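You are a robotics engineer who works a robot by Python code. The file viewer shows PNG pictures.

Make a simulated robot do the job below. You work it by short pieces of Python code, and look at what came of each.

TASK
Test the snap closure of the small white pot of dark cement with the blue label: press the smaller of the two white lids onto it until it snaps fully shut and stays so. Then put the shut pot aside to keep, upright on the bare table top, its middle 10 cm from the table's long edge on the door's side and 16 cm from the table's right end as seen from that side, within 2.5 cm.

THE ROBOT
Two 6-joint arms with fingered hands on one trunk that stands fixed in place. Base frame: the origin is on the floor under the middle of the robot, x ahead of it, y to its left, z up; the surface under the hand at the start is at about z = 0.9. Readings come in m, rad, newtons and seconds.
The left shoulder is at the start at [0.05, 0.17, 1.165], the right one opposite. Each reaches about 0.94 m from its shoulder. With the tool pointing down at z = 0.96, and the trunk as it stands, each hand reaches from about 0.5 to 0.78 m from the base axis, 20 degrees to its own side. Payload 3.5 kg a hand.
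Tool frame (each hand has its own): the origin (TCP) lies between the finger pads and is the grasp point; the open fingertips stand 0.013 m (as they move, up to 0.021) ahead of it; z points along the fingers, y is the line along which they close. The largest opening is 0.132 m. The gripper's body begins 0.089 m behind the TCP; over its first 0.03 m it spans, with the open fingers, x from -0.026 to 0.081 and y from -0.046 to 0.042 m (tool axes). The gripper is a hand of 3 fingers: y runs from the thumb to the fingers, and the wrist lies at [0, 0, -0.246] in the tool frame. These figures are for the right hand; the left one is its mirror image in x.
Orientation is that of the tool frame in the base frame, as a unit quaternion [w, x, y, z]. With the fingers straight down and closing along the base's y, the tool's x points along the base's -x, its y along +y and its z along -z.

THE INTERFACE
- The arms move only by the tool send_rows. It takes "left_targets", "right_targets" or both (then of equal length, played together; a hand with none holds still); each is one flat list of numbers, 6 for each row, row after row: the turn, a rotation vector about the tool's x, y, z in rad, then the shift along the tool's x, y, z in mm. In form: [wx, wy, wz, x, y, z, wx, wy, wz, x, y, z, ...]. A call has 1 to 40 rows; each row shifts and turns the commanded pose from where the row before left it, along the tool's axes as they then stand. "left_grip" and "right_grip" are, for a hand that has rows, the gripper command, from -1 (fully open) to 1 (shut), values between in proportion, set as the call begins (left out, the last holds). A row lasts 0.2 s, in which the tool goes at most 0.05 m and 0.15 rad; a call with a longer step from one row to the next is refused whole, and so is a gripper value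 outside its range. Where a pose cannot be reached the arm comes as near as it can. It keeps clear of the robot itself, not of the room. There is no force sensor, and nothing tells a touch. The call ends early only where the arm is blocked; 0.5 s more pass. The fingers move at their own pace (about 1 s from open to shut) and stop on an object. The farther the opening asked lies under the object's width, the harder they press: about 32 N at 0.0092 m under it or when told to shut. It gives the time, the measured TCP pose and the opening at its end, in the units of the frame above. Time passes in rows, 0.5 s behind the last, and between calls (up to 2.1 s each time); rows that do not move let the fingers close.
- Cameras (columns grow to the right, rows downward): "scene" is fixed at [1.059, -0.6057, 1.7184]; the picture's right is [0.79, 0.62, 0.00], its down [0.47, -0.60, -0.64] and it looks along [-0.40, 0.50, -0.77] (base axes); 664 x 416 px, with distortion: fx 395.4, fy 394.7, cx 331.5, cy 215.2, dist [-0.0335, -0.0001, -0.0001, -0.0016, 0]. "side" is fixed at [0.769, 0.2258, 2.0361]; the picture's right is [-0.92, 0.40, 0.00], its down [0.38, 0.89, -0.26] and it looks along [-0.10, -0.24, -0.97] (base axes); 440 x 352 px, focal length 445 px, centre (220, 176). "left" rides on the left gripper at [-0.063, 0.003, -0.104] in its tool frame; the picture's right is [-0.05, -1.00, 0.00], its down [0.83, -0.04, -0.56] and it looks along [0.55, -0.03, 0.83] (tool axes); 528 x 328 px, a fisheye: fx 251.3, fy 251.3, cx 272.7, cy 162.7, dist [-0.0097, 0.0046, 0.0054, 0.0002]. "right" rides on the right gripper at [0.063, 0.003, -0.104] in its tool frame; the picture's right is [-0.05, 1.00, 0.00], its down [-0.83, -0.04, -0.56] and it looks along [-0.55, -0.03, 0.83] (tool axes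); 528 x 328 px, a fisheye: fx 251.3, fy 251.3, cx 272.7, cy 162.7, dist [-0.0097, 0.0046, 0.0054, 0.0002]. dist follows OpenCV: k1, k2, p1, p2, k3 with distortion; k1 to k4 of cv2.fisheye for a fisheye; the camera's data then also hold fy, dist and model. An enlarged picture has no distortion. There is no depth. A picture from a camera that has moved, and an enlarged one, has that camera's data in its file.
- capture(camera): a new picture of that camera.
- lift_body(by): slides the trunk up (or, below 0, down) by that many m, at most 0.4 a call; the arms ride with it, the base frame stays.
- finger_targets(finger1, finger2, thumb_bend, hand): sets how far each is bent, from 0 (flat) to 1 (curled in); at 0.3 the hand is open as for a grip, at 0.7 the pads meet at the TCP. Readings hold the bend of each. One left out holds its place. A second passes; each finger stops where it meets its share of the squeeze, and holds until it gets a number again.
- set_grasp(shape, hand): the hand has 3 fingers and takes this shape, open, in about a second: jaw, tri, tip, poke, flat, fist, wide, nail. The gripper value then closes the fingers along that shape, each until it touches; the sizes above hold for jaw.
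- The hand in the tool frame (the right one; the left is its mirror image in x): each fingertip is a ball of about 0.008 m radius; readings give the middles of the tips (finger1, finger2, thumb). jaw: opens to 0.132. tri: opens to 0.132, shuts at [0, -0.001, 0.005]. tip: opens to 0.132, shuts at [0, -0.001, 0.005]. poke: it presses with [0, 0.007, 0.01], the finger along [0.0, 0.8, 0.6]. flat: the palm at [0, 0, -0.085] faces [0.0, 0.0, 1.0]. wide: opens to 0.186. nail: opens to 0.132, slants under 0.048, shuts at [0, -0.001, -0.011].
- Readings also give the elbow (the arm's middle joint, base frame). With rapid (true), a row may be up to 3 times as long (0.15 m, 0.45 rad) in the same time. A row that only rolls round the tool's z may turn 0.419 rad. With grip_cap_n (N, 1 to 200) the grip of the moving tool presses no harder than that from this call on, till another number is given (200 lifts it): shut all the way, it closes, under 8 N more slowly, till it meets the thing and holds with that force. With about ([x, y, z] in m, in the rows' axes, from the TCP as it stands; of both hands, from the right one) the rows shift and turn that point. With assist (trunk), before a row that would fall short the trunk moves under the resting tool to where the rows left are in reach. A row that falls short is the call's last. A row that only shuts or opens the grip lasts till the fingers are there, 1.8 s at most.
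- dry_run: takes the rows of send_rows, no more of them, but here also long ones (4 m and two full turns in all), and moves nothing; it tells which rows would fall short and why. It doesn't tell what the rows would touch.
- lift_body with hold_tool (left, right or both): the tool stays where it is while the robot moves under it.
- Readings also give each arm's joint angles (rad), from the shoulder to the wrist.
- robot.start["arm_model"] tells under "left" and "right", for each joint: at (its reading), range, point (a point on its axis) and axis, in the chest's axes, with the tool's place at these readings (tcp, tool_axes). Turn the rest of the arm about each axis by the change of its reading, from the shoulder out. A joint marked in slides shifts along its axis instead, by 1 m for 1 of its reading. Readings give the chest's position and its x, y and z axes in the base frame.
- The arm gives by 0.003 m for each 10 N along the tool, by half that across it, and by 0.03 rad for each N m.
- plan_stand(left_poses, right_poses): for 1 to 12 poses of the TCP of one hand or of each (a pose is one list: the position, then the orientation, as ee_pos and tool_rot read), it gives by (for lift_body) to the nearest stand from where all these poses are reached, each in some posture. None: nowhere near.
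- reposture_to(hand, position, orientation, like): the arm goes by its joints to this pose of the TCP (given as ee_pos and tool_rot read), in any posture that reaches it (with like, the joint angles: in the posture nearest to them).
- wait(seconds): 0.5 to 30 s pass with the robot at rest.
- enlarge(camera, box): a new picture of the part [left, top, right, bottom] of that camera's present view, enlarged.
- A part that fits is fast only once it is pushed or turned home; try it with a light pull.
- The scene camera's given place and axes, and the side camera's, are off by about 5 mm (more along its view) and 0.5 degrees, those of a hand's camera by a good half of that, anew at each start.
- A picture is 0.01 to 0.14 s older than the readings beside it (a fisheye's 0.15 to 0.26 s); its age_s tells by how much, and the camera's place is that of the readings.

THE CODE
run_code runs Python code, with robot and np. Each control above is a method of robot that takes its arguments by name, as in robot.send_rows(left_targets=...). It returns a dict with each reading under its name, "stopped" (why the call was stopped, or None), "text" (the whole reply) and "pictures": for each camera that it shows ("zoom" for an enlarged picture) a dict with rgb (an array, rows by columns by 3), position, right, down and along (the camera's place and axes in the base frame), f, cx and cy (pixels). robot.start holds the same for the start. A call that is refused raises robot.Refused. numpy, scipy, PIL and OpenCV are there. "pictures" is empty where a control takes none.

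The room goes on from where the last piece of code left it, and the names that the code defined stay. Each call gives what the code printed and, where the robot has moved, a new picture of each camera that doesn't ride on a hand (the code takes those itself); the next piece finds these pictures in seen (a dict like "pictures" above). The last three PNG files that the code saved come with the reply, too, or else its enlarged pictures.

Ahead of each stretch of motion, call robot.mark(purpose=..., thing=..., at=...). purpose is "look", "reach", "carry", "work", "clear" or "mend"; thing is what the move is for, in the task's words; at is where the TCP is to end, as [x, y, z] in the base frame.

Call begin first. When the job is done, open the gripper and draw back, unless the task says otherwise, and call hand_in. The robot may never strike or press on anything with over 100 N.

Request:
begin()

```text
The code runs in /workdir/runs/start0.
clock: 0.0
left_ee_pos: [0.576, 0.3426, 1.1485]
left_tool_rot: [-0.001, 0.0, 1.0, -0.001]
left_grip_width: 0.1321
left_shape: jaw
left_bend: [0.3, 0.3, 0.3]
left_fingertips: [[-0.0128, 0.0733, 0.0051], [0.0118, 0.0741, 0.0043], [-0.0004, -0.075, 0.004]]
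left_joint angles: [0.318, 1.967, 0.0, 0.18, 0.0, -1.967, 1.253]
left_elbow: [0.4905, 0.3145, 1.3585]
right_ee_pos: [0.5775, -0.1848, 1.1619]
right_tool_rot: [0.0, 0.0, 1.0, 0.0]
right_grip_width: 0.1317
right_shape: jaw
right_bend: [0.3, 0.3, 0.3]
right_fingertips: [[0.0121, 0.0738, 0.0048], [-0.0116, 0.0734, 0.005], [0.0006, -0.0747, 0.0034]]
right_joint angles: [0.028, 2.002, 0.0, 0.162, 0.0, -2.002, -1.599]
right_elbow: [0.4874, -0.181, 1.3669]
trunk travel left (down, up): [-0.65, 0.06]
chest position: [0.0001, 0.0006, 1.1639]
chest axes: [[1.0, -0.0002, -0.0002], [0.0002, 1.0, -0.0002], [0.0002, 0.0002, 1.0]]
at 0 s; pictures: scene, side
```

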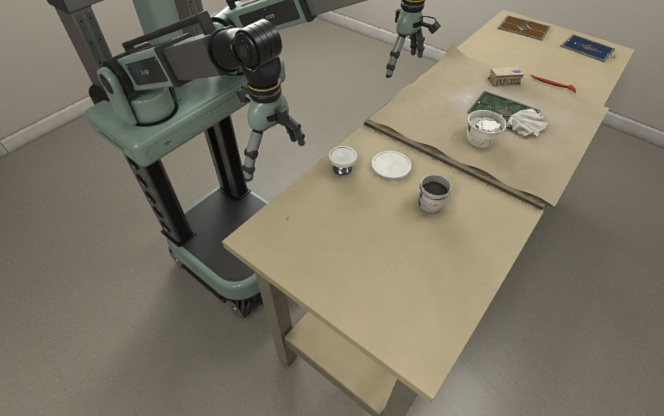

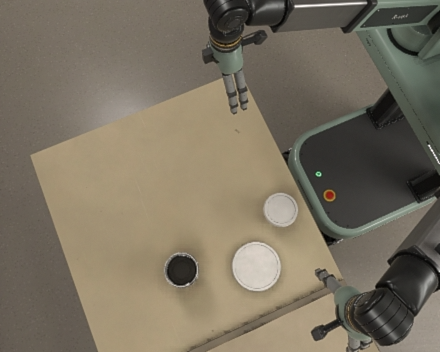

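```python
from PIL import Image
print(robot.start.keys())
for c,p in robot.start['pictures'].items():
    print(c,{k:v for k,v in p.items() if k!='rgb'})
z1=robot.enlarge(camera='scene',box=[310,130,470,230])
z2=robot.enlarge(camera='side',box=[150,180,310,308])
Image.fromarray(z1['pictures']['zoom']['rgb']).save('a.png')
Image.fromarray(z2['pictures']['zoom']['rgb']).save('b.png')
Image.fromarray(robot.start['pictures']['scene']['rgb']).resize((1328,832),Image.LANCZOS).save('c.png')
print(z1['text'],z2['text'])
```

```text
dict_keys(['stopped', 'text', 'clock', 'left_ee_pos', 'left_tool_rot', 'left_grip_width', 'left_shape', 'left_bend', 'left_fingertips', 'left_joint angles', 'left_elbow', 'right_ee_pos', 'right_tool_rot', 'right_grip_width', 'right_shape', 'right_bend', 'right_fingertips', 'right_joint angles', 'right_elbow', 'trunk travel left (down, up)', 'chest position', 'chest axes', 'pictures', 'arm_model'])
scene {'position': array([ 1.059 , -0.6057,  1.7184]), 'right': array([0.785 , 0.6194, 0.    ]), 'down': array([ 0.4748, -0.6017, -0.6422]), 'along': array([-0.3978,  0.5042, -0.7665]), 'f': 395.4, 'cx': 331.5, 'cy': 215.2, 'fy': 394.7, 'dist': array([-0.0335, -0.0001, -0.0001, -0.0016,  0.    ]), 'model': 'radial', 'age_s': 0.085}
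right {'position': array([ 0.5159, -0.1808,  1.266 ]), 'right': array([5.280e-02, 9.986e-01, 8.000e-04]), 'down': array([ 0.83  , -0.0443,  0.556 ]), 'along': array([ 0.5553, -0.0286, -0.8311]), 'f': 251.3, 'cx': 272.7, 'cy': 162.7, 'fy': 251.3, 'dist': array([-0.0097,  0.0046,  0.0054,  0.0002]), 'model': 'fisheye', 'age_s': 0.206}
left {'position': array([0.6387, 0.3447, 1.2542]), 'right': array([ 5.160e-02, -9.987e-01, -5.000e-04]), 'down': array([-0.8305, -0.0432,  0.5553]), 'along': array([-0.5546, -0.0283, -0.8316]), 'f': 251.3, 'cx': 272.7, 'cy': 162.7, 'fy': 251.3, 'dist': array([-0.0097,  0.0046,  0.0054,  0.0002]), 'model': 'fisheye', 'age_s': 0.207}
side {'position': array([0.769 , 0.2258, 2.0361]), 'right': array([-0.9173,  0.3982,  0.    ]), 'down': array([ 0.3848,  0.8866, -0.2568]), 'along': array([-0.1022, -0.2355, -0.9665]), 'f': 444.9, 'cx': 220.0, 'cy': 176.0, 'age_s': 0.066}
4.12 times; it has an f, cx and cy of its own 2.75 times; it has an f, cx and cy of its own
at 0 s; pictures: a.png, b.png, c.png
```

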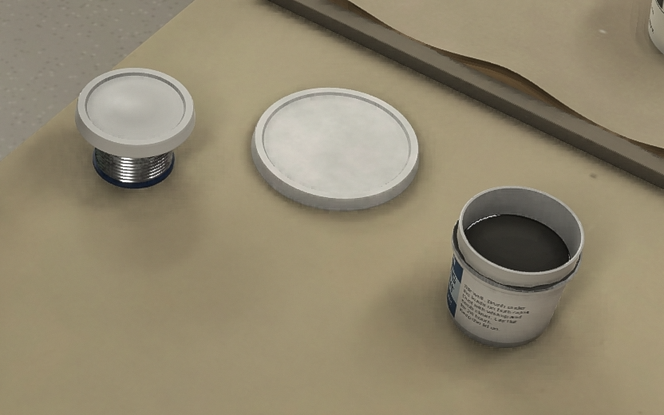

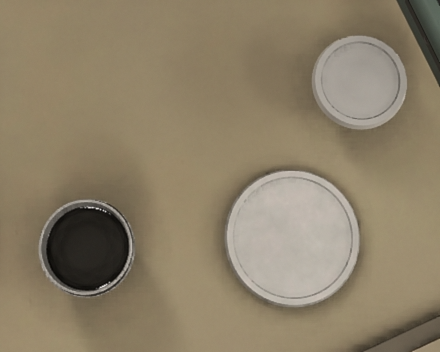

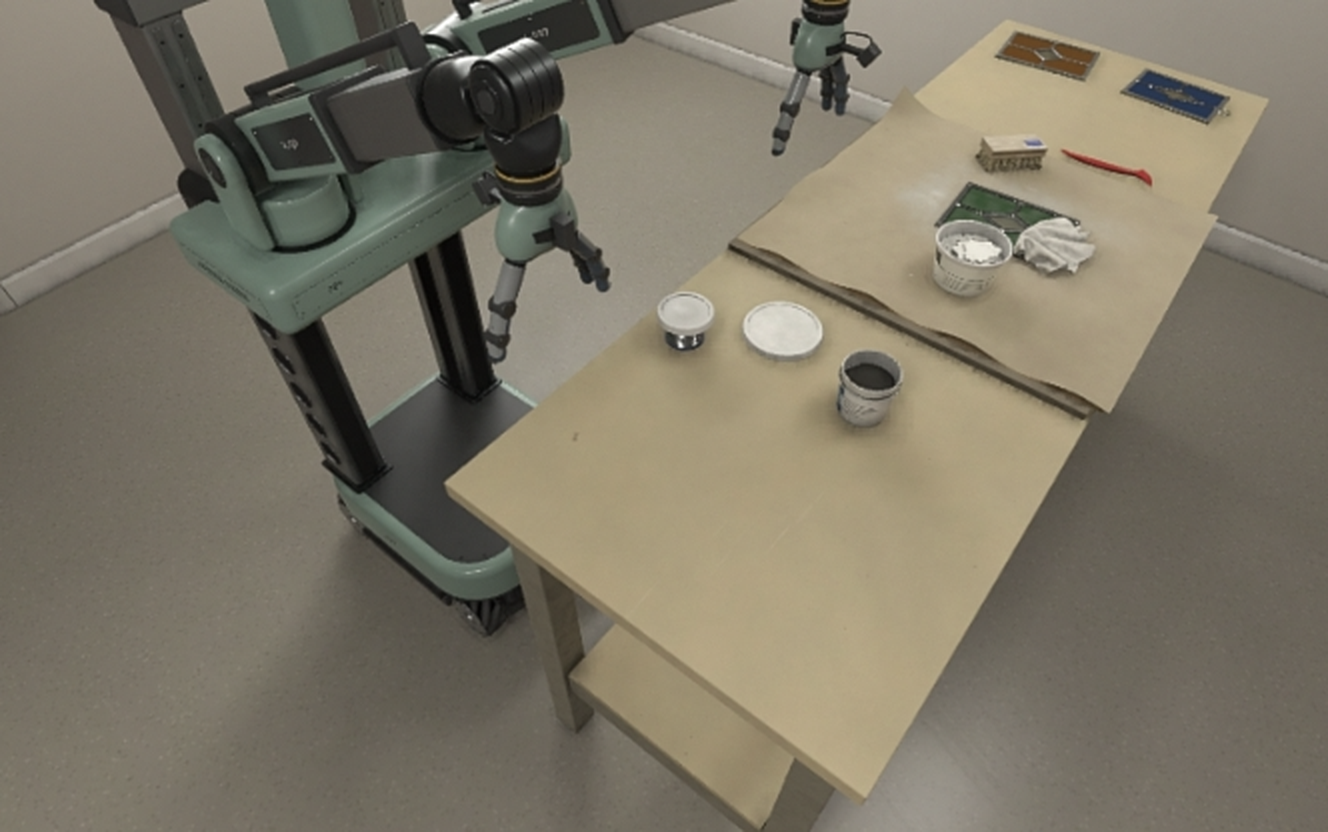

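```python
for c in ['left','right']:
    r=robot.capture(camera=c)
    Image.fromarray(r['pictures'][c]['rgb']).resize((1056,656),Image.LANCZOS).save(c+'.png')
print(robot.start['arm_model'])
z=robot.enlarge(camera='scene',box=[0,0,240,200])
Image.fromarray(z['pictures']['zoom']['rgb']).save('c.png')
```

```text
{'left': {'at': [0.31695, 1.96734, 0.0, 0.17959, 0.0, -1.96734, 1.25367], 'range': [[-1.8675, 1.8675], [0.66323, 2.40855], [0.0, 0.0], [0.0, 0.27925], [-2.86234, 2.86234], [-2.00713, 2.00713], [-3.00197, 3.00197]], 'point': [[0.0498, 0.1698, -0.1293], [0.0498, 0.1698, 0.0007], [0.3127, 0.256, 0.1167], [0.4876, 0.3133, 0.1938], [0.4876, 0.3133, 0.1938], [0.5752, 0.3421, 0.2324], [0.5752, 0.3421, 0.1674]], 'axis': [[-0.0002, -0.0002, 1.0], [0.3116, -0.9502, -0.0001], [0.0, 0.0, 0.0], [0.8764, 0.2873, 0.3864], [-0.8764, -0.2873, -0.3864], [0.3116, -0.9502, -0.0002], [-0.0002, -0.0002, 1.0]], 'slides': [False, False, False, True, False, False, False], 'tcp': [0.5753, 0.3421, -0.0139], 'tool_axes': [[-1.0, 0.0002, -0.0002], [0.0002, 1.0, 0.0002], [0.0002, 0.0002, -1.0]]}, 'right': {'at': [0.02775, 2.00259, 0.0, 0.16144, 0.0007, -2.00189, -1.59802], 'range': [[-1.8675, 1.8675], [0.66323, 2.40855], [0.0, 0.0], [0.0, 0.27925], [-2.86234, 2.86234], [-2.00713, 2.00713], [-3.00197, 3.00197]], 'point': [[0.0498, -0.1702, -0.1293], [0.0498, -0.1702, 0.0007], [0.3221, -0.1778, 0.1263], [0.4869, -0.1824, 0.2022], [0.4869, -0.1824, 0.2022], [0.5776, -0.1849, 0.2441], [0.5777, -0.1849, 0.1791]], 'axis': [[0.0002, 0.0002, -1.0], [-0.0278, -0.9996, -0.0002], [0.0, 0.0, 0.0], [0.9078, -0.0253, 0.4186], [0.9078, -0.0253, 0.4186], [-0.0275, -0.9996, -0.0009], [0.0009, 0.0008, -1.0]], 'slides': [False, False, False, True, False, False, False], 'tcp': [0.5779, -0.1847, -0.0023], 'tool_axes':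 [[-1.0, 0.0003, -0.0009], [0.0003, 1.0, 0.0008], [0.0009, 0.0008, -1.0]]}}
at 0 s; pictures: left.png, right.png, c.png
```

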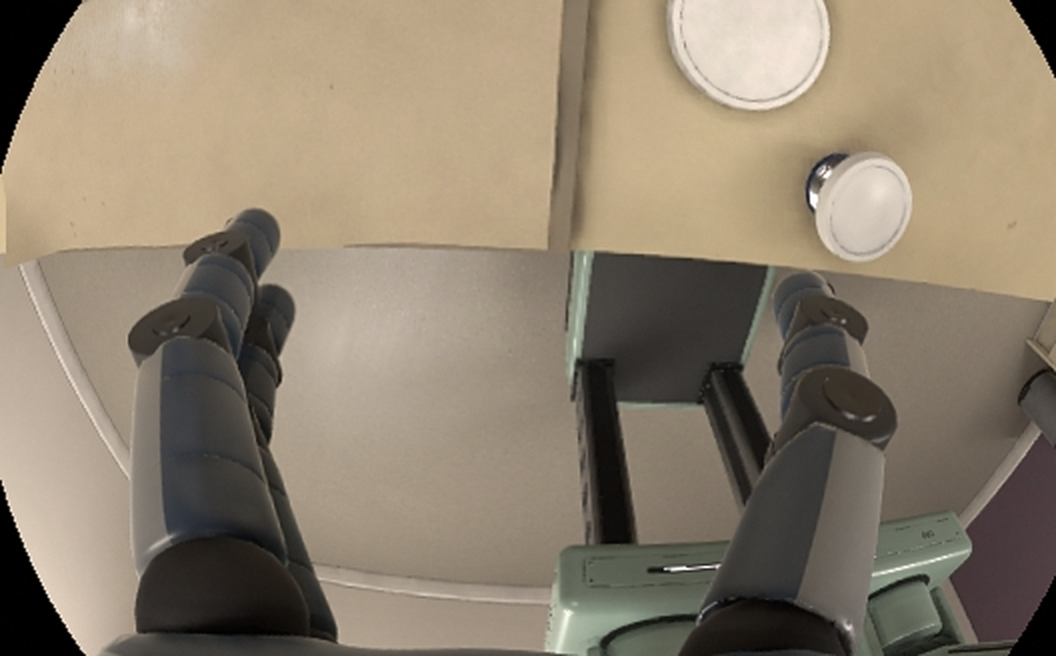

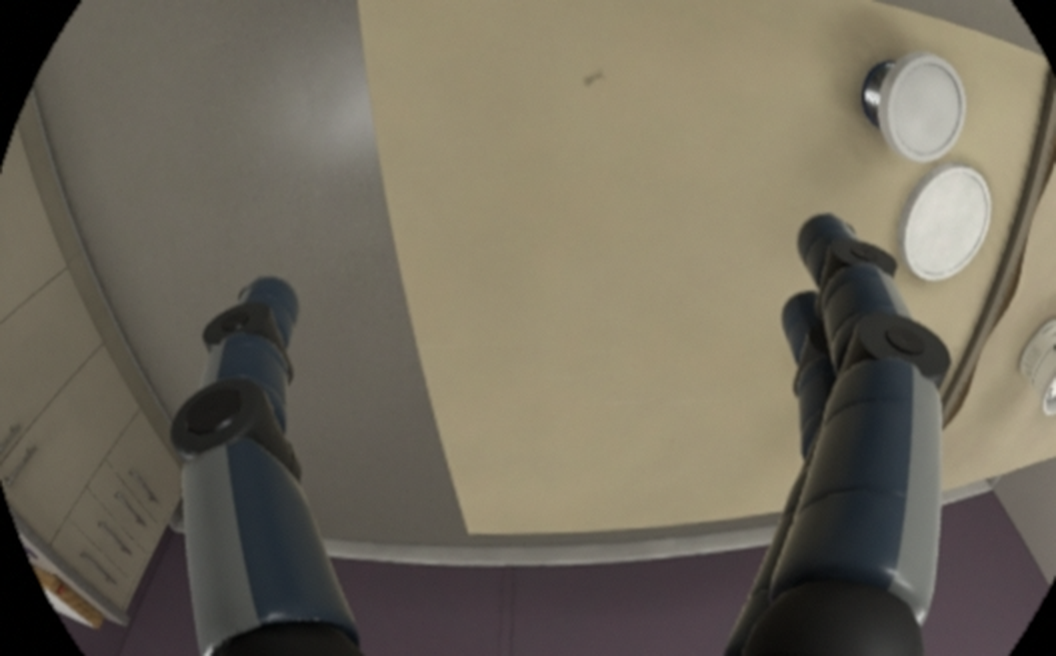

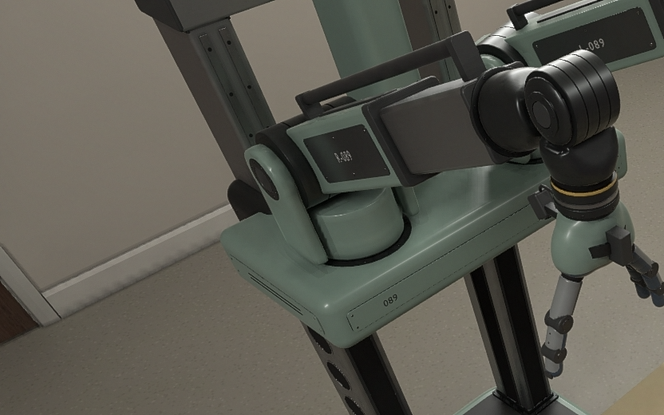

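```python
z=robot.enlarge(camera='scene',box=[0,90,110,220])
Image.fromarray(z['pictures']['zoom']['rgb']).save('a.png')
Z={}
Z['pot_scene']=robot.enlarge(camera='scene',box=[385,162,485,225])['pictures']['zoom']
Z['lid_scene']=robot.enlarge(camera='scene',box=[295,130,395,193])['pictures']['zoom']
Z['pot_side']=robot.enlarge(camera='side',box=[146,241,218,299])['pictures']['zoom']
Z['lid_side']=robot.enlarge(camera='side',box=[245,181,317,239])['pictures']['zoom']
def up(p,s=2): 
    im=Image.fromarray(p['rgb']); return im.resize((int(im.width*s),int(im.height*s)),Image.BICUBIC)
up(Z['pot_scene']).save('b.png'); up(Z['lid_scene']).save('c.png')
for k,p in Z.items(): print(k,p['rgb'].shape,{k:v for k,v in p.items() if k!='rgb'})
```

```text
pot_scene (415, 664, 3) {'position': array([ 1.059 , -0.6057,  1.7184]), 'right': array([0.785 , 0.6194, 0.    ]), 'down': array([ 0.4748, -0.6017, -0.6422]), 'along': array([-0.3978,  0.5042, -0.7665]), 'f': 2582.6, 'cx': -348.3, 'cy': 350.4, 'age_s': 0.085}
lid_scene (415, 664, 3) {'position': array([ 1.059 , -0.6057,  1.7184]), 'right': array([0.785 , 0.6194, 0.    ]), 'down': array([ 0.4748, -0.6017, -0.6422]), 'along': array([-0.3978,  0.5042, -0.7665]), 'f': 2589.6, 'cx': 242.9, 'cy': 560.6, 'age_s': 0.085}
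pot_side (352, 440, 3) {'position': array([0.769 , 0.2258, 2.0361]), 'right': array([-0.9173,  0.3982,  0.    ]), 'down': array([ 0.3848,  0.8866, -0.2568]), 'along': array([-0.1022, -0.2355, -0.9665]), 'f': 2700.0, 'cx': 450.6, 'cy': -394.5, 'age_s': 0.066}
lid_side (352, 440, 3) {'position': array([0.769 , 0.2258, 2.0361]), 'right': array([-0.9173,  0.3982,  0.    ]), 'down': array([ 0.3848,  0.8866, -0.2568]), 'along': array([-0.1022, -0.2355, -0.9665]), 'f': 2700.0, 'cx': -150.2, 'cy': -30.3, 'age_s': 0.066}
at 0 s; pictures: a.png, b.png, c.png
```

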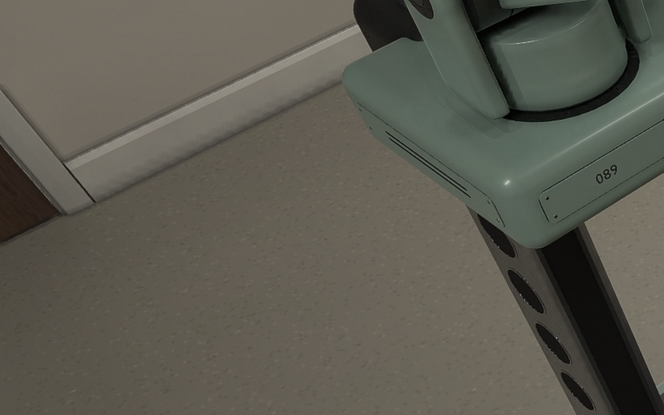

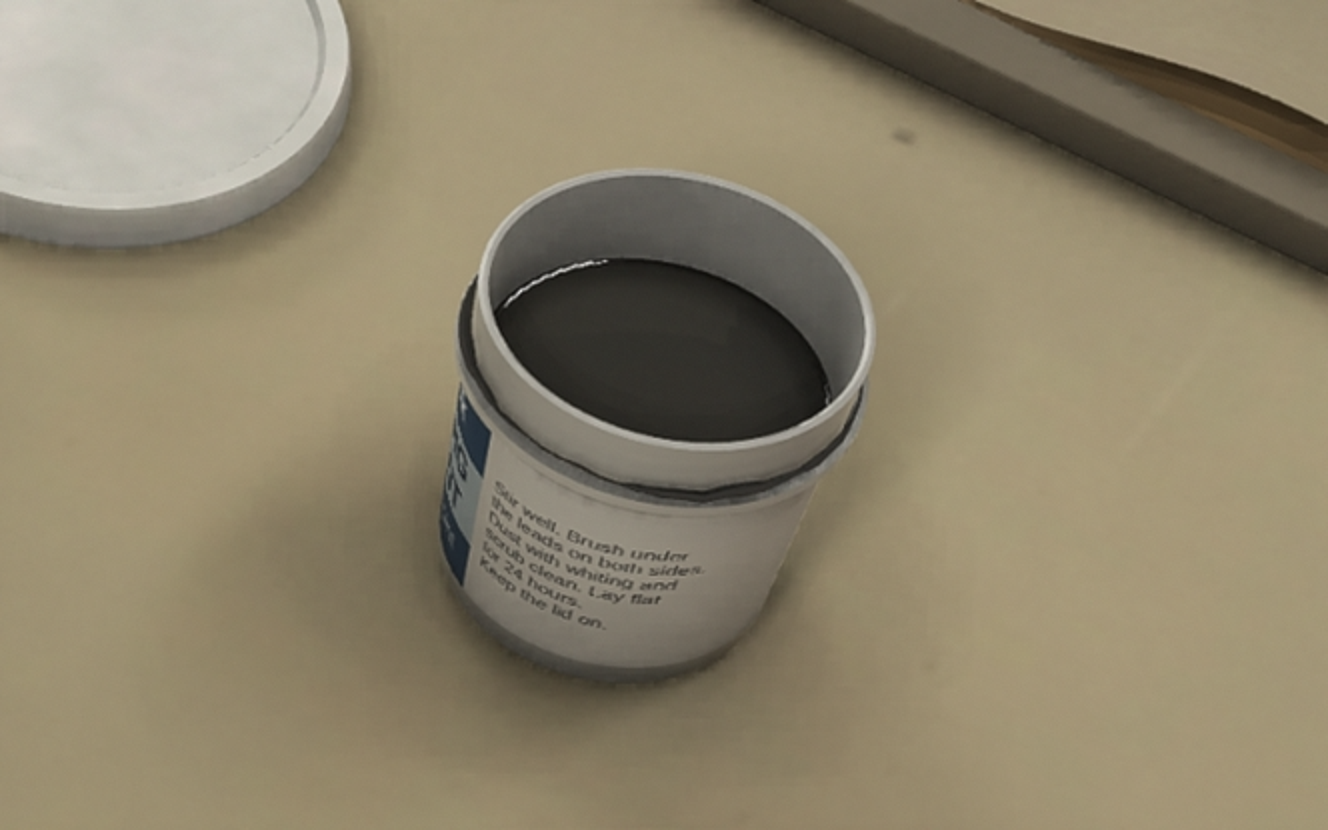

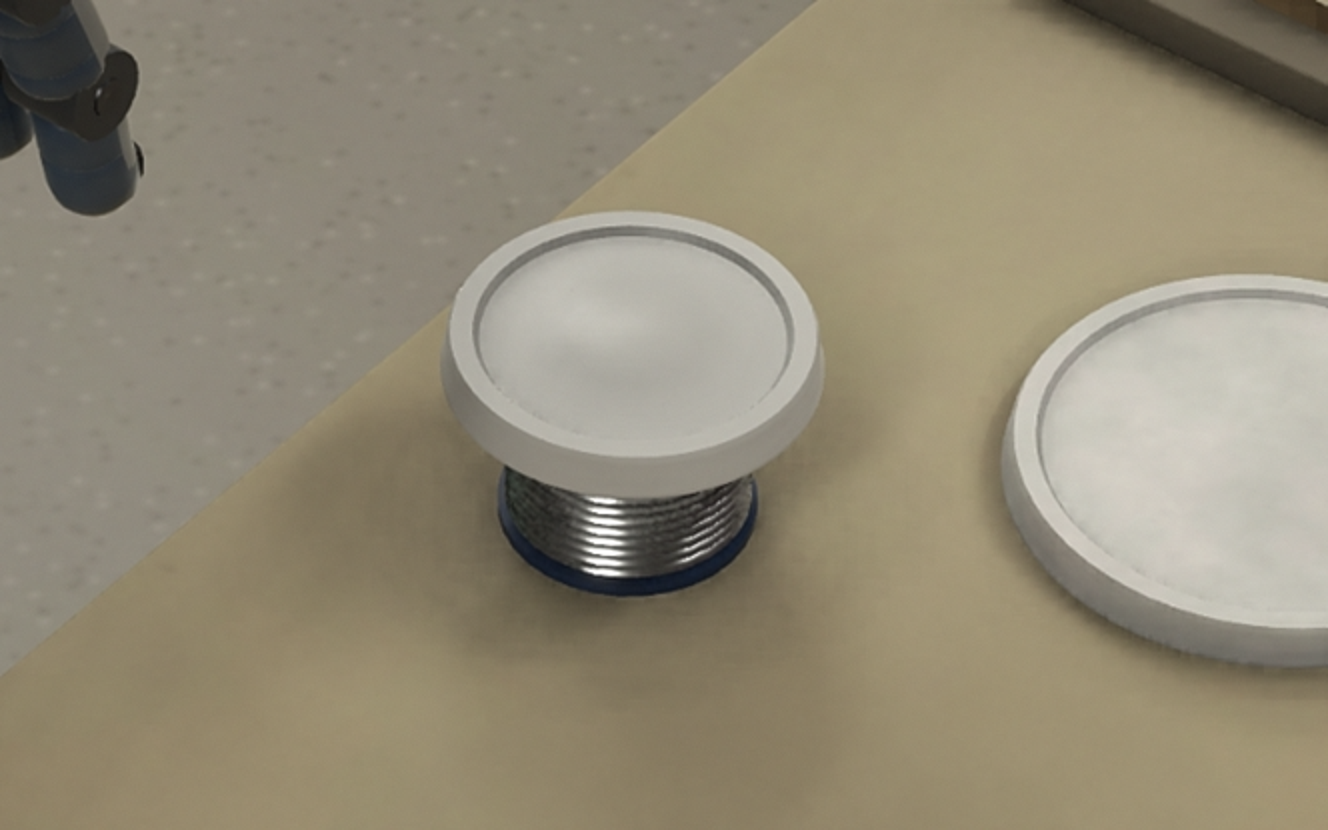

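```python
import cv2
from scipy.optimize import least_squares
from scipy.spatial.transform import Rotation as Rot
from scipy import ndimage as ndi
def camR(p): return np.array([p['right'],p['down'],p['along']])
def proj(p,X):
    X=np.atleast_2d(X); c=(X-p['position'])@camR(p).T
    m=p.get('model'); fy=p.get('fy',p['f'])
    if m=='fisheye':
        r=np.hypot(c[:,0],c[:,1]); th=np.arctan2(r,c[:,2]); k=p['dist']
        td=th*(1+k[0]*th**2+k[1]*th**4+k[2]*th**6+k[3]*th**8)
        x=td*c[:,0]/r; y=td*c[:,1]/r
    else:
        x=c[:,0]/c[:,2]; y=c[:,1]/c[:,2]
        if m=='radial':
            k1,k2,p1,p2,k3=p['dist']; r2=x*x+y*y; d=1+k1*r2+k2*r2**2+k3*r2**3
            x,y=x*d+2*p1*x*y+p2*(r2+2*x*x), y*d+p1*(r2+2*y*y)+2*p2*x*y
    return np.c_[p['f']*x+p['cx'],fy*y+p['cy']]
def ray(p,uv):
    uv=np.atleast_2d(np.array(uv,float)); m=p.get('model'); fy=p.get('fy',p['f'])
    K=np.array([[p['f'],0,p['cx']],[0,fy,p['cy']],[0,0,1]])
    if m=='fisheye':
        x=(uv[:,0]-p['cx'])/p['f']; y=(uv[:,1]-p['cy'])/fy; td=np.hypot(x,y); th=td.copy(); k=p['dist']
        for i in range(20): th=td/(1+k[0]*th**2+k[1]*th**4+k[2]*th**6+k[3]*th**8)
        d=np.c_[np.sin(th)*x/td,np.sin(th)*y/td,np.cos(th)]
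    elif m=='radial':
        n=cv2.undistortPoints(uv.reshape(-1,1,2),K,np.array(p['dist'])).reshape(-1,2); d=np.c_[n,np.ones(len(n))]
    else: d=np.c_[(uv[:,0]-p['cx'])/p['f'],(uv[:,1]-p['cy'])/fy,np.ones(len(uv))]
    d=d@camR(p); return d/np.linalg.norm(d,axis=1,keepdims=True)
def onz(p,uv,z):
    d=ray(p,uv); return p['position']+d*((z-p['position'][2])/d[:,2])[:,None]
def tri(obs):
    A=np.zeros((3,3));b=np.zeros(3)
    for p,uv in obs:
        d=ray(p,uv)[0]; M=np.eye(3)-np.outer(d,d); A+=M;b+=M@p['position']
    X=np.linalg.solve(A,b)
    return X,[np.linalg.norm(np.cross(X-p['position'],ray(p,uv)[0])) for p,uv in obs]
np.set_printoptions(precision=4,suppress=True)
P0=robot.start['pictures']
print('door frame foot',onz(z['pictures']['zoom'],[[62,213],[0,242]],0))
print('corner near',tri([(P0['scene'],[223,242]),(P0['side'],[245,68])]))
print('corner far',tri([(P0['scene'],[432,399]),(P0['side'],[31,155]),(P0['right'],[234.5,266.5])]))
print('pot',tri([(P0['scene'],[435,185.5]),(P0['side'],[181,270])]))
print('lid',tri([(P0['scene'],[343,155]),(P0['side'],[281,209.5]),(P0['right'],[462,53]),(P0['left'],[433,104])]))
Z['lid_left']=robot.enlarge(camera='left',box=[380,65,480,135])['pictures']['zoom']
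Z['lid_right']=robot.enlarge(camera='right',box=[410,20,510,90])['pictures']['zoom']
up(Z['lid_left']).save('a.png');up(Z['lid_right']).save('b.png')
Image.fromarray(np.hstack([np.array(up(Z['pot_side'],1.5)),np.array(up(Z['lid_side'],1.5))])).save('c.png')
for k in ['lid_left','lid_right']:
    p=Z[k];print(k,p['rgb'].shape,{k:v for k,v in p.items() if k!='rgb'})
```

```text
door frame foot [[-1.8828 -0.4441  0.    ]
 [-1.889  -0.5619  0.    ]]
corner near (array([ 0.4631, -0.3102,  0.8969]), [np.float64(0.005983853888110221), np.float64(0.005983853888110193)])
corner far (array([ 1.0856, -0.3109,  0.899 ]), [np.float64(0.006120169783833091), np.float64(0.006290159488117549), np.float64(0.0025929708132044027)])
pot (array([0.8267, 0.1376, 0.9709]), [np.float64(0.004685523971642813), np.float64(0.0046855239716427684)])
lid (array([0.5477, 0.1008, 0.9476]), [np.float64(0.0038258715736800546), np.float64(0.0018549272871363352), np.float64(0.0006343990949599461), np.float64(0.0031642155763326077)])
lid_left (528, 528, 3) {'position': array([0.6387, 0.3447, 1.2542]), 'right': array([ 0.0516, -0.9987, -0.0005]), 'down': array([-0.8305, -0.0432,  0.5553]), 'along': array([-0.5546, -0.0283, -0.8316]), 'f': 739.0, 'cx': -338.5, 'cy': 511.6, 'age_s': 0.207}
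lid_right (528, 528, 3) {'position': array([ 0.5159, -0.1808,  1.266 ]), 'right': array([0.0528, 0.9986, 0.0008]), 'down': array([ 0.83  , -0.0443,  0.556 ]), 'along': array([ 0.5553, -0.0286, -0.8311]), 'f': 508.3, 'cx': -320.9, 'cy': 603.9, 'age_s': 0.206}
at 0 s; pictures: a.png, b.png, c.png
```

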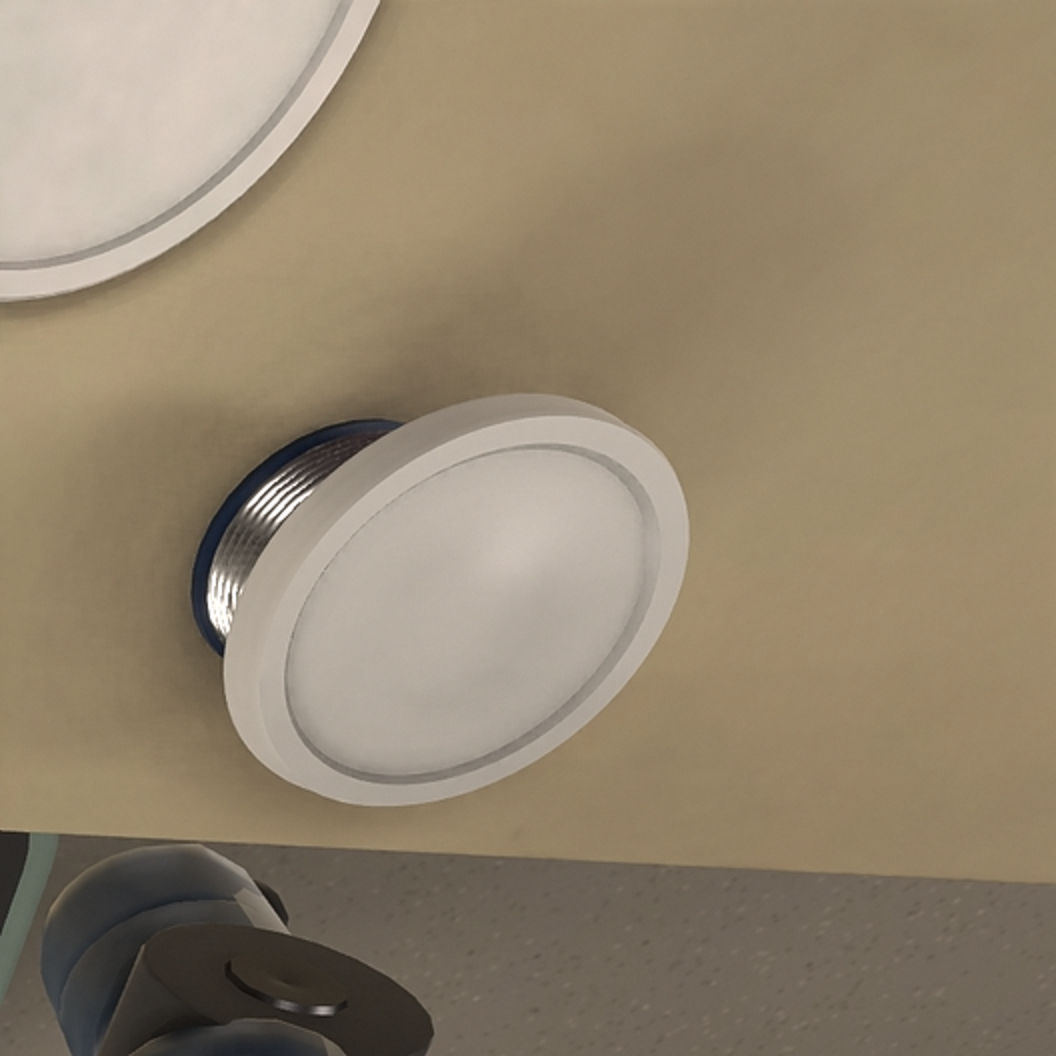

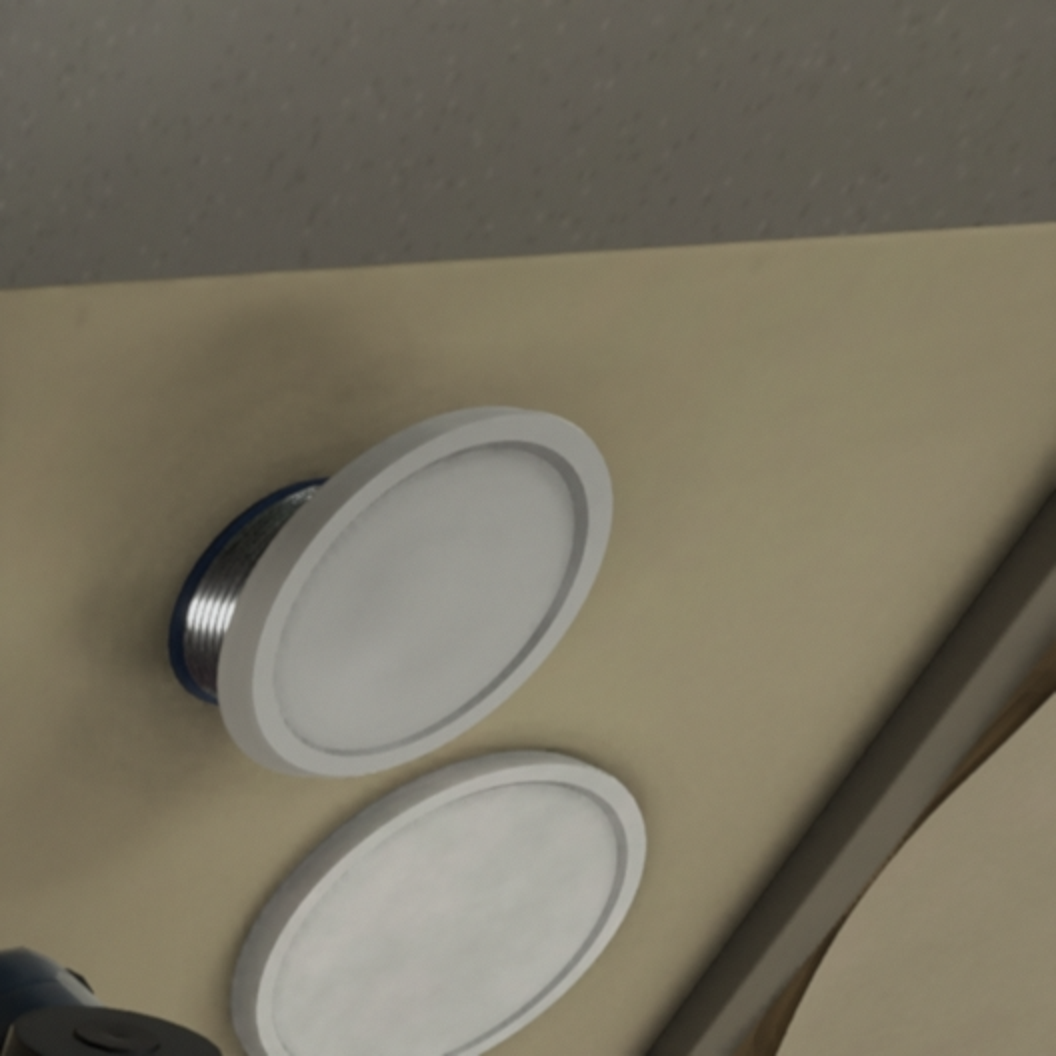

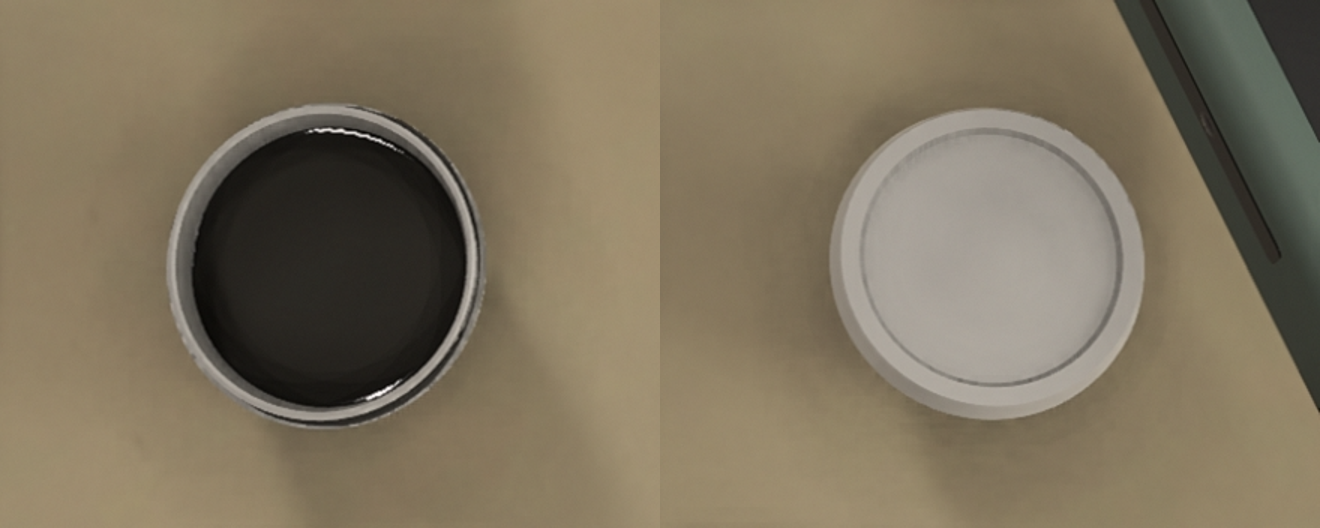

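```python
def circ(c,r,n=72,nrm=None):
    a=np.linspace(0,2*np.pi,n,endpoint=False)
    pts=np.c_[r*np.cos(a),r*np.sin(a),0*a]
    if nrm is not None: pts=Rot.from_rotvec([nrm[0],nrm[1],0]).apply(pts)
    return np.array(c)+pts
def cres(p,uv,c,r):
    # residual in metres perpendicular to ray, approx, for horizontal circle
    X=onz(p,uv,c[2]); v=X[:,:2]-np.array(c[:2]); d=np.linalg.norm(v,axis=1)
    Q=np.c_[np.array(c[:2])+v/d[:,None]*r,np.full(len(v),c[2])]
    T=np.c_[-v[:,1],v[:,0],0*d]/d[:,None]
    n=np.cross(T,ray(p,uv)); n/=np.linalg.norm(n,axis=1,keepdims=True)
    return np.sum((X-Q)*n,axis=1)
def draw(p,curves,s=2,name=None,pts=None):
    im=np.array(up(p,s)).copy()
    cols=[(255,0,0),(0,255,0),(0,128,255),(255,255,0),(255,0,255),(0,255,255)]
    for i,C in enumerate(curves):
        uv=(proj(p,C)+0.5)*s-0.5
        for u in uv:
            if np.all(np.abs(u)<5000): cv2.circle(im,(int(round(u[0])),int(round(u[1]))),1,cols[i%6],-1)
    if name: Image.fromarray(im).save(name)
    return im
def h(pts,s=2,off=0): 
    a=np.array(pts,float); a[:,0]-=off; return (a+0.5)/s-0.5
obs={
 'lid_in':{'lid_scene':h([(473,335),(635,226),(795,335),(635,440),(520,260),(750,261)]),
           'lid_left':h([(285,680),(550,443),(660,530),(385,783),(400,493),(560,713)]),
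           'lid_right':h([(273,680),(510,440),(589,510),(335,756),(380,501),(500,681)]),
           'lid_side':h([(860,255),(1123,257),(992,127),(992,386)],1.5,660)},
 'lid_out':{'lid_scene':h([(450,335),(635,211),(818,335),(635,457)]),
           'lid_left':h([(259,685),(555,416),(689,535),(385,805)]),
           'lid_right':h([(252,690),(520,410),(612,505),(335,776)]),
           'lid_side':h([(841,255),(1144,257),(992,108),(992,405)],1.5,660)},
 'lid_bot':{'lid_scene':h([(441,370),(824,365),(635,498)]),
           'lid_left':h([(224,670),(530,393),(300,503)]),
           'lid_right':h([(218,680),(495,406),(300,507)]),
           'lid_side':h([(830,262),(985,419)],1.5,660)},
 'spool':{'lid_scene':h([(498,505),(758,505),(630,596)]),
           'lid_left':h([(192,590),(365,419),(250,472)]),
           'lid_right':h([(168,640),(310,480),(220,532)])},
 'pot_out':{'pot_scene':h([(477,290),(650,169),(875,330),(710,450)]),
            'pot_side':h([(167,262),(476,262),(322,104),(322,420)],1.5)},
}
def adj(p,x):
    q=dict(p); R=Rot.from_rotvec(x[3:6]).as_matrix()
    q['position']=p['position']+x[:3]
    for k in ['right','down','along']: q[k]=R@p[k]
    return q
cams=['scene','side','left','right']
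sig={'scene':(.005,.0087),'side':(.005,.0087),'left':(.003,.005),'right':(.003,.005)}
# table edges
edges={'near':[('lid_left',h([(10,831),(500,853),(1040,882)])),('lid_right',h([(10,290),(500,258),(1040,223)])),('lid_scene',h([(10,669),(400,345),(800,14)])),('lid_side',h([(1115,2),(1318,407)],1.5,660)),('side',[[245,68]]),('scene',[[223,242]])],
 'end':[('side',[[245,68],[31,155]]),('scene',[[223,242],[432,399]]),('right',h([(359,2),(391,240),(469,533)]))],
 'far':[('side',[[31,155],[93,350]]),('scene',[[432,399],[543,211]]),('right',h([(469,533),(770,514)]))]}
def getp(k): return Z[k] if k in Z else P0[k]
def res(x):
    C={c:x[6*i:6*i+6] for i,c in enumerate(cams)}; y=x[24:]
    lx,ly,lz,ri,ro,rb,hb,sx,sy,sr,px,py,pz,pr,tz,xn,ye,xf,yaw=y
    cs={'lid_in':([lx,ly,lz],ri),'lid_out':([lx,ly,lz],ro),'lid_bot':([lx,ly,lz-hb],rb),'spool':([sx,sy,tz+.001],sr),'pot_out':([px,py,pz],pr)}
    r=[]
    for n,o in obs.items():
        for k,uv in o.items(): r+=list(cres(adj(Z[k],C[k.split('_')[-1]]),uv,*cs[n])/.0004)
    for n,L in edges.items():
        for k,uv in L:
            X=onz(adj(getp(k),C[k.split('_')[-1]]),uv,tz)
            a=X[:,0]+yaw*X[:,1]; b=X[:,1]-yaw*(X[:,0]-.5)
            r+=list({'near':a-xn,'far':a-xf,'end':b-ye}[n]/(.0007 if k in Z else .002))
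    for c in cams: r+=list(C[c][:3]/sig[c][0])+list(C[c][3:]/sig[c][1])
    return np.array(r)
x0=np.r_[np.zeros(24),.548,.1,.948,.035,.04,.042,.01,.548,.1,.03,.827,.137,.97,.04,.9,.46,-.31,1.08,0]
s=least_squares(res,x0,loss='soft_l1',x_scale=.001)
names='lx,ly,lz,ri,ro,rb,hb,sx,sy,sr,px,py,pz,pr,tz,xn,ye,xf,yaw'.split(',')
cov=np.linalg.inv(s.jac.T@s.jac)
for n,v,e in zip(names,s.x[24:],np.sqrt(np.diag(cov))[24:]): print(n,round(v,4),round(e,4))
print(s.x[:24].reshape(4,6)); print(np.round(res(s.x),1))
CC={c:s.x[6*i:6*i+6] for i,c in enumerate(cams)}; G=dict(zip(names,s.x[24:]))
```

```text
lx 0.5494 0.0023
ly 0.1004 0.0027
lz 0.955 0.0033
ri 0.0356 0.0002
ro 0.0409 0.0002
rb 0.0429 0.0003
hb 0.0101 0.0005
sx 0.5494 0.0024
sy 0.1003 0.0027
sr 0.0298 0.0003
px 0.8294 0.0024
py 0.1381 0.003
pz 0.9779 0.0035
pr 0.0395 0.0002
tz 0.9015 0.0036
xn 0.4729 0.0026
ye -0.3088 0.0032
xf 1.0877 0.0035
yaw -0.0047 0.0034
[[ 0.0033 -0.0006  0.0052  0.0012 -0.0018 -0.0008]
 [-0.0008  0.0005 -0.0022 -0.0011 -0.0005 -0.0049]
 [-0.001  -0.0021  0.0006 -0.0028 -0.0015 -0.0002]
 [ 0.0002  0.0021 -0.0013 -0.0007 -0.0021 -0.0001]]
[-0.4 -0.1 -0.3  0.4  1.6  0.   0.2 -0.2 -0.7 -0.4 -0.8  2.3 -0.1 -0.3
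 -0.6 -0.9  2.9  1.8 -0.2  0.5  0.1  0.1  0.  -0.   0.1  0.1  0.4  0.6
 -0.2 -0.2  0.1 -1.6  0.5 -0.3  0.1 -0.6  0.   0.4 -0.   0.4 -0.   0.1
  0.  -0.2  0.3 -0.3 -0.   0.1 -0.2 -0.1 -0.2  0.   0.   0.5 -0.3 -0.1
  0.3 -0.1 -0.   0.2 -0.1  0.1  0.1  0.1 -0.2 -0.1 -0.7  0.4 -0.3  0.4
  0.1 -0.1 -0.2 -0.3  0.1  1.1 -0.2 -7.5  1.7 -0.7  2.5  0.4 -0.5  0.2
 -1.5  0.4 -0.2  4.6 -0.4 -0.3 -0.6  0.4  0.7 -0.1  1.   0.1 -0.2 -0.1
 -0.2  0.1 -0.4 -0.1 -0.1 -0.6 -0.3 -0.7  0.2 -0.6 -0.3 -0.   0.1  0.7
 -0.4 -0.1 -0.4 -0. ]
at 0 s; pictures: none, as the robot has not moved
```

```python
def Rq(q): return Rot.from_quat([q[1],q[2],q[3],q[0]])
def qR(R): q=R.as_quat(); return [float(q[3]),float(q[0]),float(q[1]),float(q[2])]
Rdown=Rq([0,0,1,0])
def ori(tilt,yaw): return Rot.from_euler('z',yaw,degrees=True)*Rot.from_euler('y',-tilt,degrees=True)*Rdown
print(ori(25,0).as_matrix())
def step(p0,R0,p1,R1):
    return list((R0.inv()*R1).as_rotvec())+list(R0.inv().apply(np.array(p1)-p0)*1000)
S=robot.start
pL=np.array(S['left_ee_pos']);RL=Rq(S['left_tool_rot'])
for tilt in [0,15,20,23,26,30]:
    for nm,pos,yaw in [('pot',[.825,.138,.985],-2),('pot+',[.825,.138,1.02],-2),('lid',[.545,.1,.96],-8),('lid40',[.545,.1,.96],-40)]:
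        r=robot.dry_run(left_targets=[float(v) for v in step(pL,RL,pos,ori(tilt,yaw))])
        print(tilt,nm,r['text'][:260].replace('\n',' | '))
z=robot.enlarge(camera='scene',box=[200,80,360,190])
up(z['pictures']['zoom']).save('a.png')
z=robot.enlarge(camera='scene',box=[345,0,475,90])
up(z['pictures']['zoom']).save('b.png')
```

```text
[[-0.9063  0.      0.4226]
 [ 0.      1.      0.    ]
 [-0.4226  0.     -0.9063]]
0 pot left hand would fall short: row 1 (row 1: joint 3 at its end (1 is at the shoulder); short by 0.129 m and 0.017 rad; no clear posture reaches the last pose from here; with assist the robot looks for a place from which the rows are in reach) | left fingertips at 
0 pot+ left hand would fall short: row 1 (row 1: joint 3 at its end (1 is at the shoulder); short by 0.132 m and 0.017 rad; no clear posture reaches the last pose from here; with assist the robot looks for a place from which the rows are in reach) | left fingertips at 
0 lid every row is in reach | left fingertips at the last pose, as now bent (base frame): [[0.567, 0.172, 0.956], [0.543, 0.175, 0.956], [0.534, 0.026, 0.957]]
0 lid40 every row is in reach | left fingertips at the last pose, as now bent (base frame): [[0.602, 0.149, 0.956], [0.583, 0.165, 0.956], [0.497, 0.043, 0.957]]
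15 pot left hand would fall short: row 1 (row 1: joint 3 at its end (1 is at the shoulder); short by 0.033 m and 0.017 rad; no clear posture reaches the last pose from here; it does with the tool turned by [0.349, -0.384, 0.087] rad about the base axes; with assist t
15 pot+ left hand would fall short: row 1 (row 1: joint 3 at its end (1 is at the shoulder); short by 0.039 m and 0.017 rad; no clear posture reaches the last pose from here; it does with the tool turned by [0.349, -0.384, 0.087] rad about the base axes; with assist t
15 lid every row is in reach | left fingertips at the last pose, as now bent (base frame): [[0.568, 0.172, 0.96], [0.545, 0.175, 0.953], [0.535, 0.026, 0.957]]
15 lid40 every row is in reach | left fingertips at the last pose, as now bent (base frame): [[0.602, 0.149, 0.96], [0.585, 0.163, 0.953], [0.497, 0.042, 0.957]]
20 pot every row is in reach | left fingertips at the last pose, as now bent (base frame): [[0.84, 0.211, 0.986], [0.818, 0.212, 0.978], [0.824, 0.063, 0.983]]
20 pot+ every row is in reach | left fingertips at the last pose, as now bent (base frame): [[0.84, 0.211, 1.021], [0.818, 0.212, 1.013], [0.824, 0.063, 1.018]]
20 lid left hand would fall short: row 1 (row 1: joint 3 at its end (1 is at the shoulder); short by 0.02 m and 0.035 rad; the last pose is in reach with the trunk moved by -0.05 m; with assist the robot looks for a place from which the rows are in reach) | left finger
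20 lid40 every row is in reach | left fingertips at the last pose, as now bent (base frame): [[0.602, 0.148, 0.961], [0.585, 0.163, 0.953], [0.498, 0.042, 0.957]]
23 pot every row is in reach | left fingertips at the last pose, as now bent (base frame): [[0.84, 0.211, 0.987], [0.818, 0.212, 0.978], [0.824, 0.063, 0.983]]
23 pot+ every row is in reach | left fingertips at the last pose, as now bent (base frame): [[0.84, 0.211, 1.022], [0.818, 0.212, 1.013], [0.824, 0.063, 1.018]]
23 lid left hand would fall short: row 1 (row 1: joint 3 at its end (1 is at the shoulder); short by 0.048 m and 0.07 rad; the last pose is in reach with the trunk moved by -0.15 m; with assist the robot looks for a place from which the rows are in reach) | left finger
23 lid40 every row is in reach | left fingertips at the last pose, as now bent (base frame): [[0.602, 0.148, 0.961], [0.585, 0.163, 0.952], [0.498, 0.042, 0.957]]
26 pot every row is in reach | left fingertips at the last pose, as now bent (base frame): [[0.84, 0.211, 0.988], [0.819, 0.212, 0.977], [0.824, 0.063, 0.983]]
26 pot+ every row is in reach | left fingertips at the last pose, as now bent (base frame): [[0.84, 0.211, 1.023], [0.819, 0.212, 1.012], [0.824, 0.063, 1.018]]
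26 lid left hand would fall short: row 1 (row 1: joint 3 at its end (1 is at the shoulder); short by 0.067 m and 0.105 rad; the last pose is in reach with the trunk moved by -0.15 m; with assist the robot looks for a place from which the rows are in reach) | left finge
26 lid40 left hand would fall short: row 1 (row 1: joint 3 at its end (1 is at the shoulder); short by 0.031 m and 0.087 rad; the last pose is in reach with the trunk moved by -0.1 m; with assist the robot looks for a place from which the rows are in reach) | left finger
30 pot every row is in reach | left fingertips at the last pose, as now bent (base frame): [[0.84, 0.211, 0.989], [0.819, 0.212, 0.977], [0.824, 0.063, 0.983]]
30 pot+ every row is in reach | left fingertips at the last pose, as now bent (base frame): [[0.84, 0.211, 1.024], [0.819, 0.212, 1.012], [0.824, 0.063, 1.018]]
30 lid left hand would fall short: row 1 (row 1: joint 3 at its end (1 is at the shoulder); short by 0.089 m and 0.157 rad; the last pose is in reach with the trunk moved by -0.2 m; with assist the robot looks for a place from which the rows are in reach) | left finger
30 lid40 left hand would fall short: row 1 (row 1: joint 3 at its end (1 is at the shoulder); short by 0.056 m and 0.157 rad; the last pose is in reach with the trunk moved by -0.15 m; with assist the robot looks for a place from which the rows are in reach) | left finge
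at 0 s; pictures: scene, side, a.png, b.png
```

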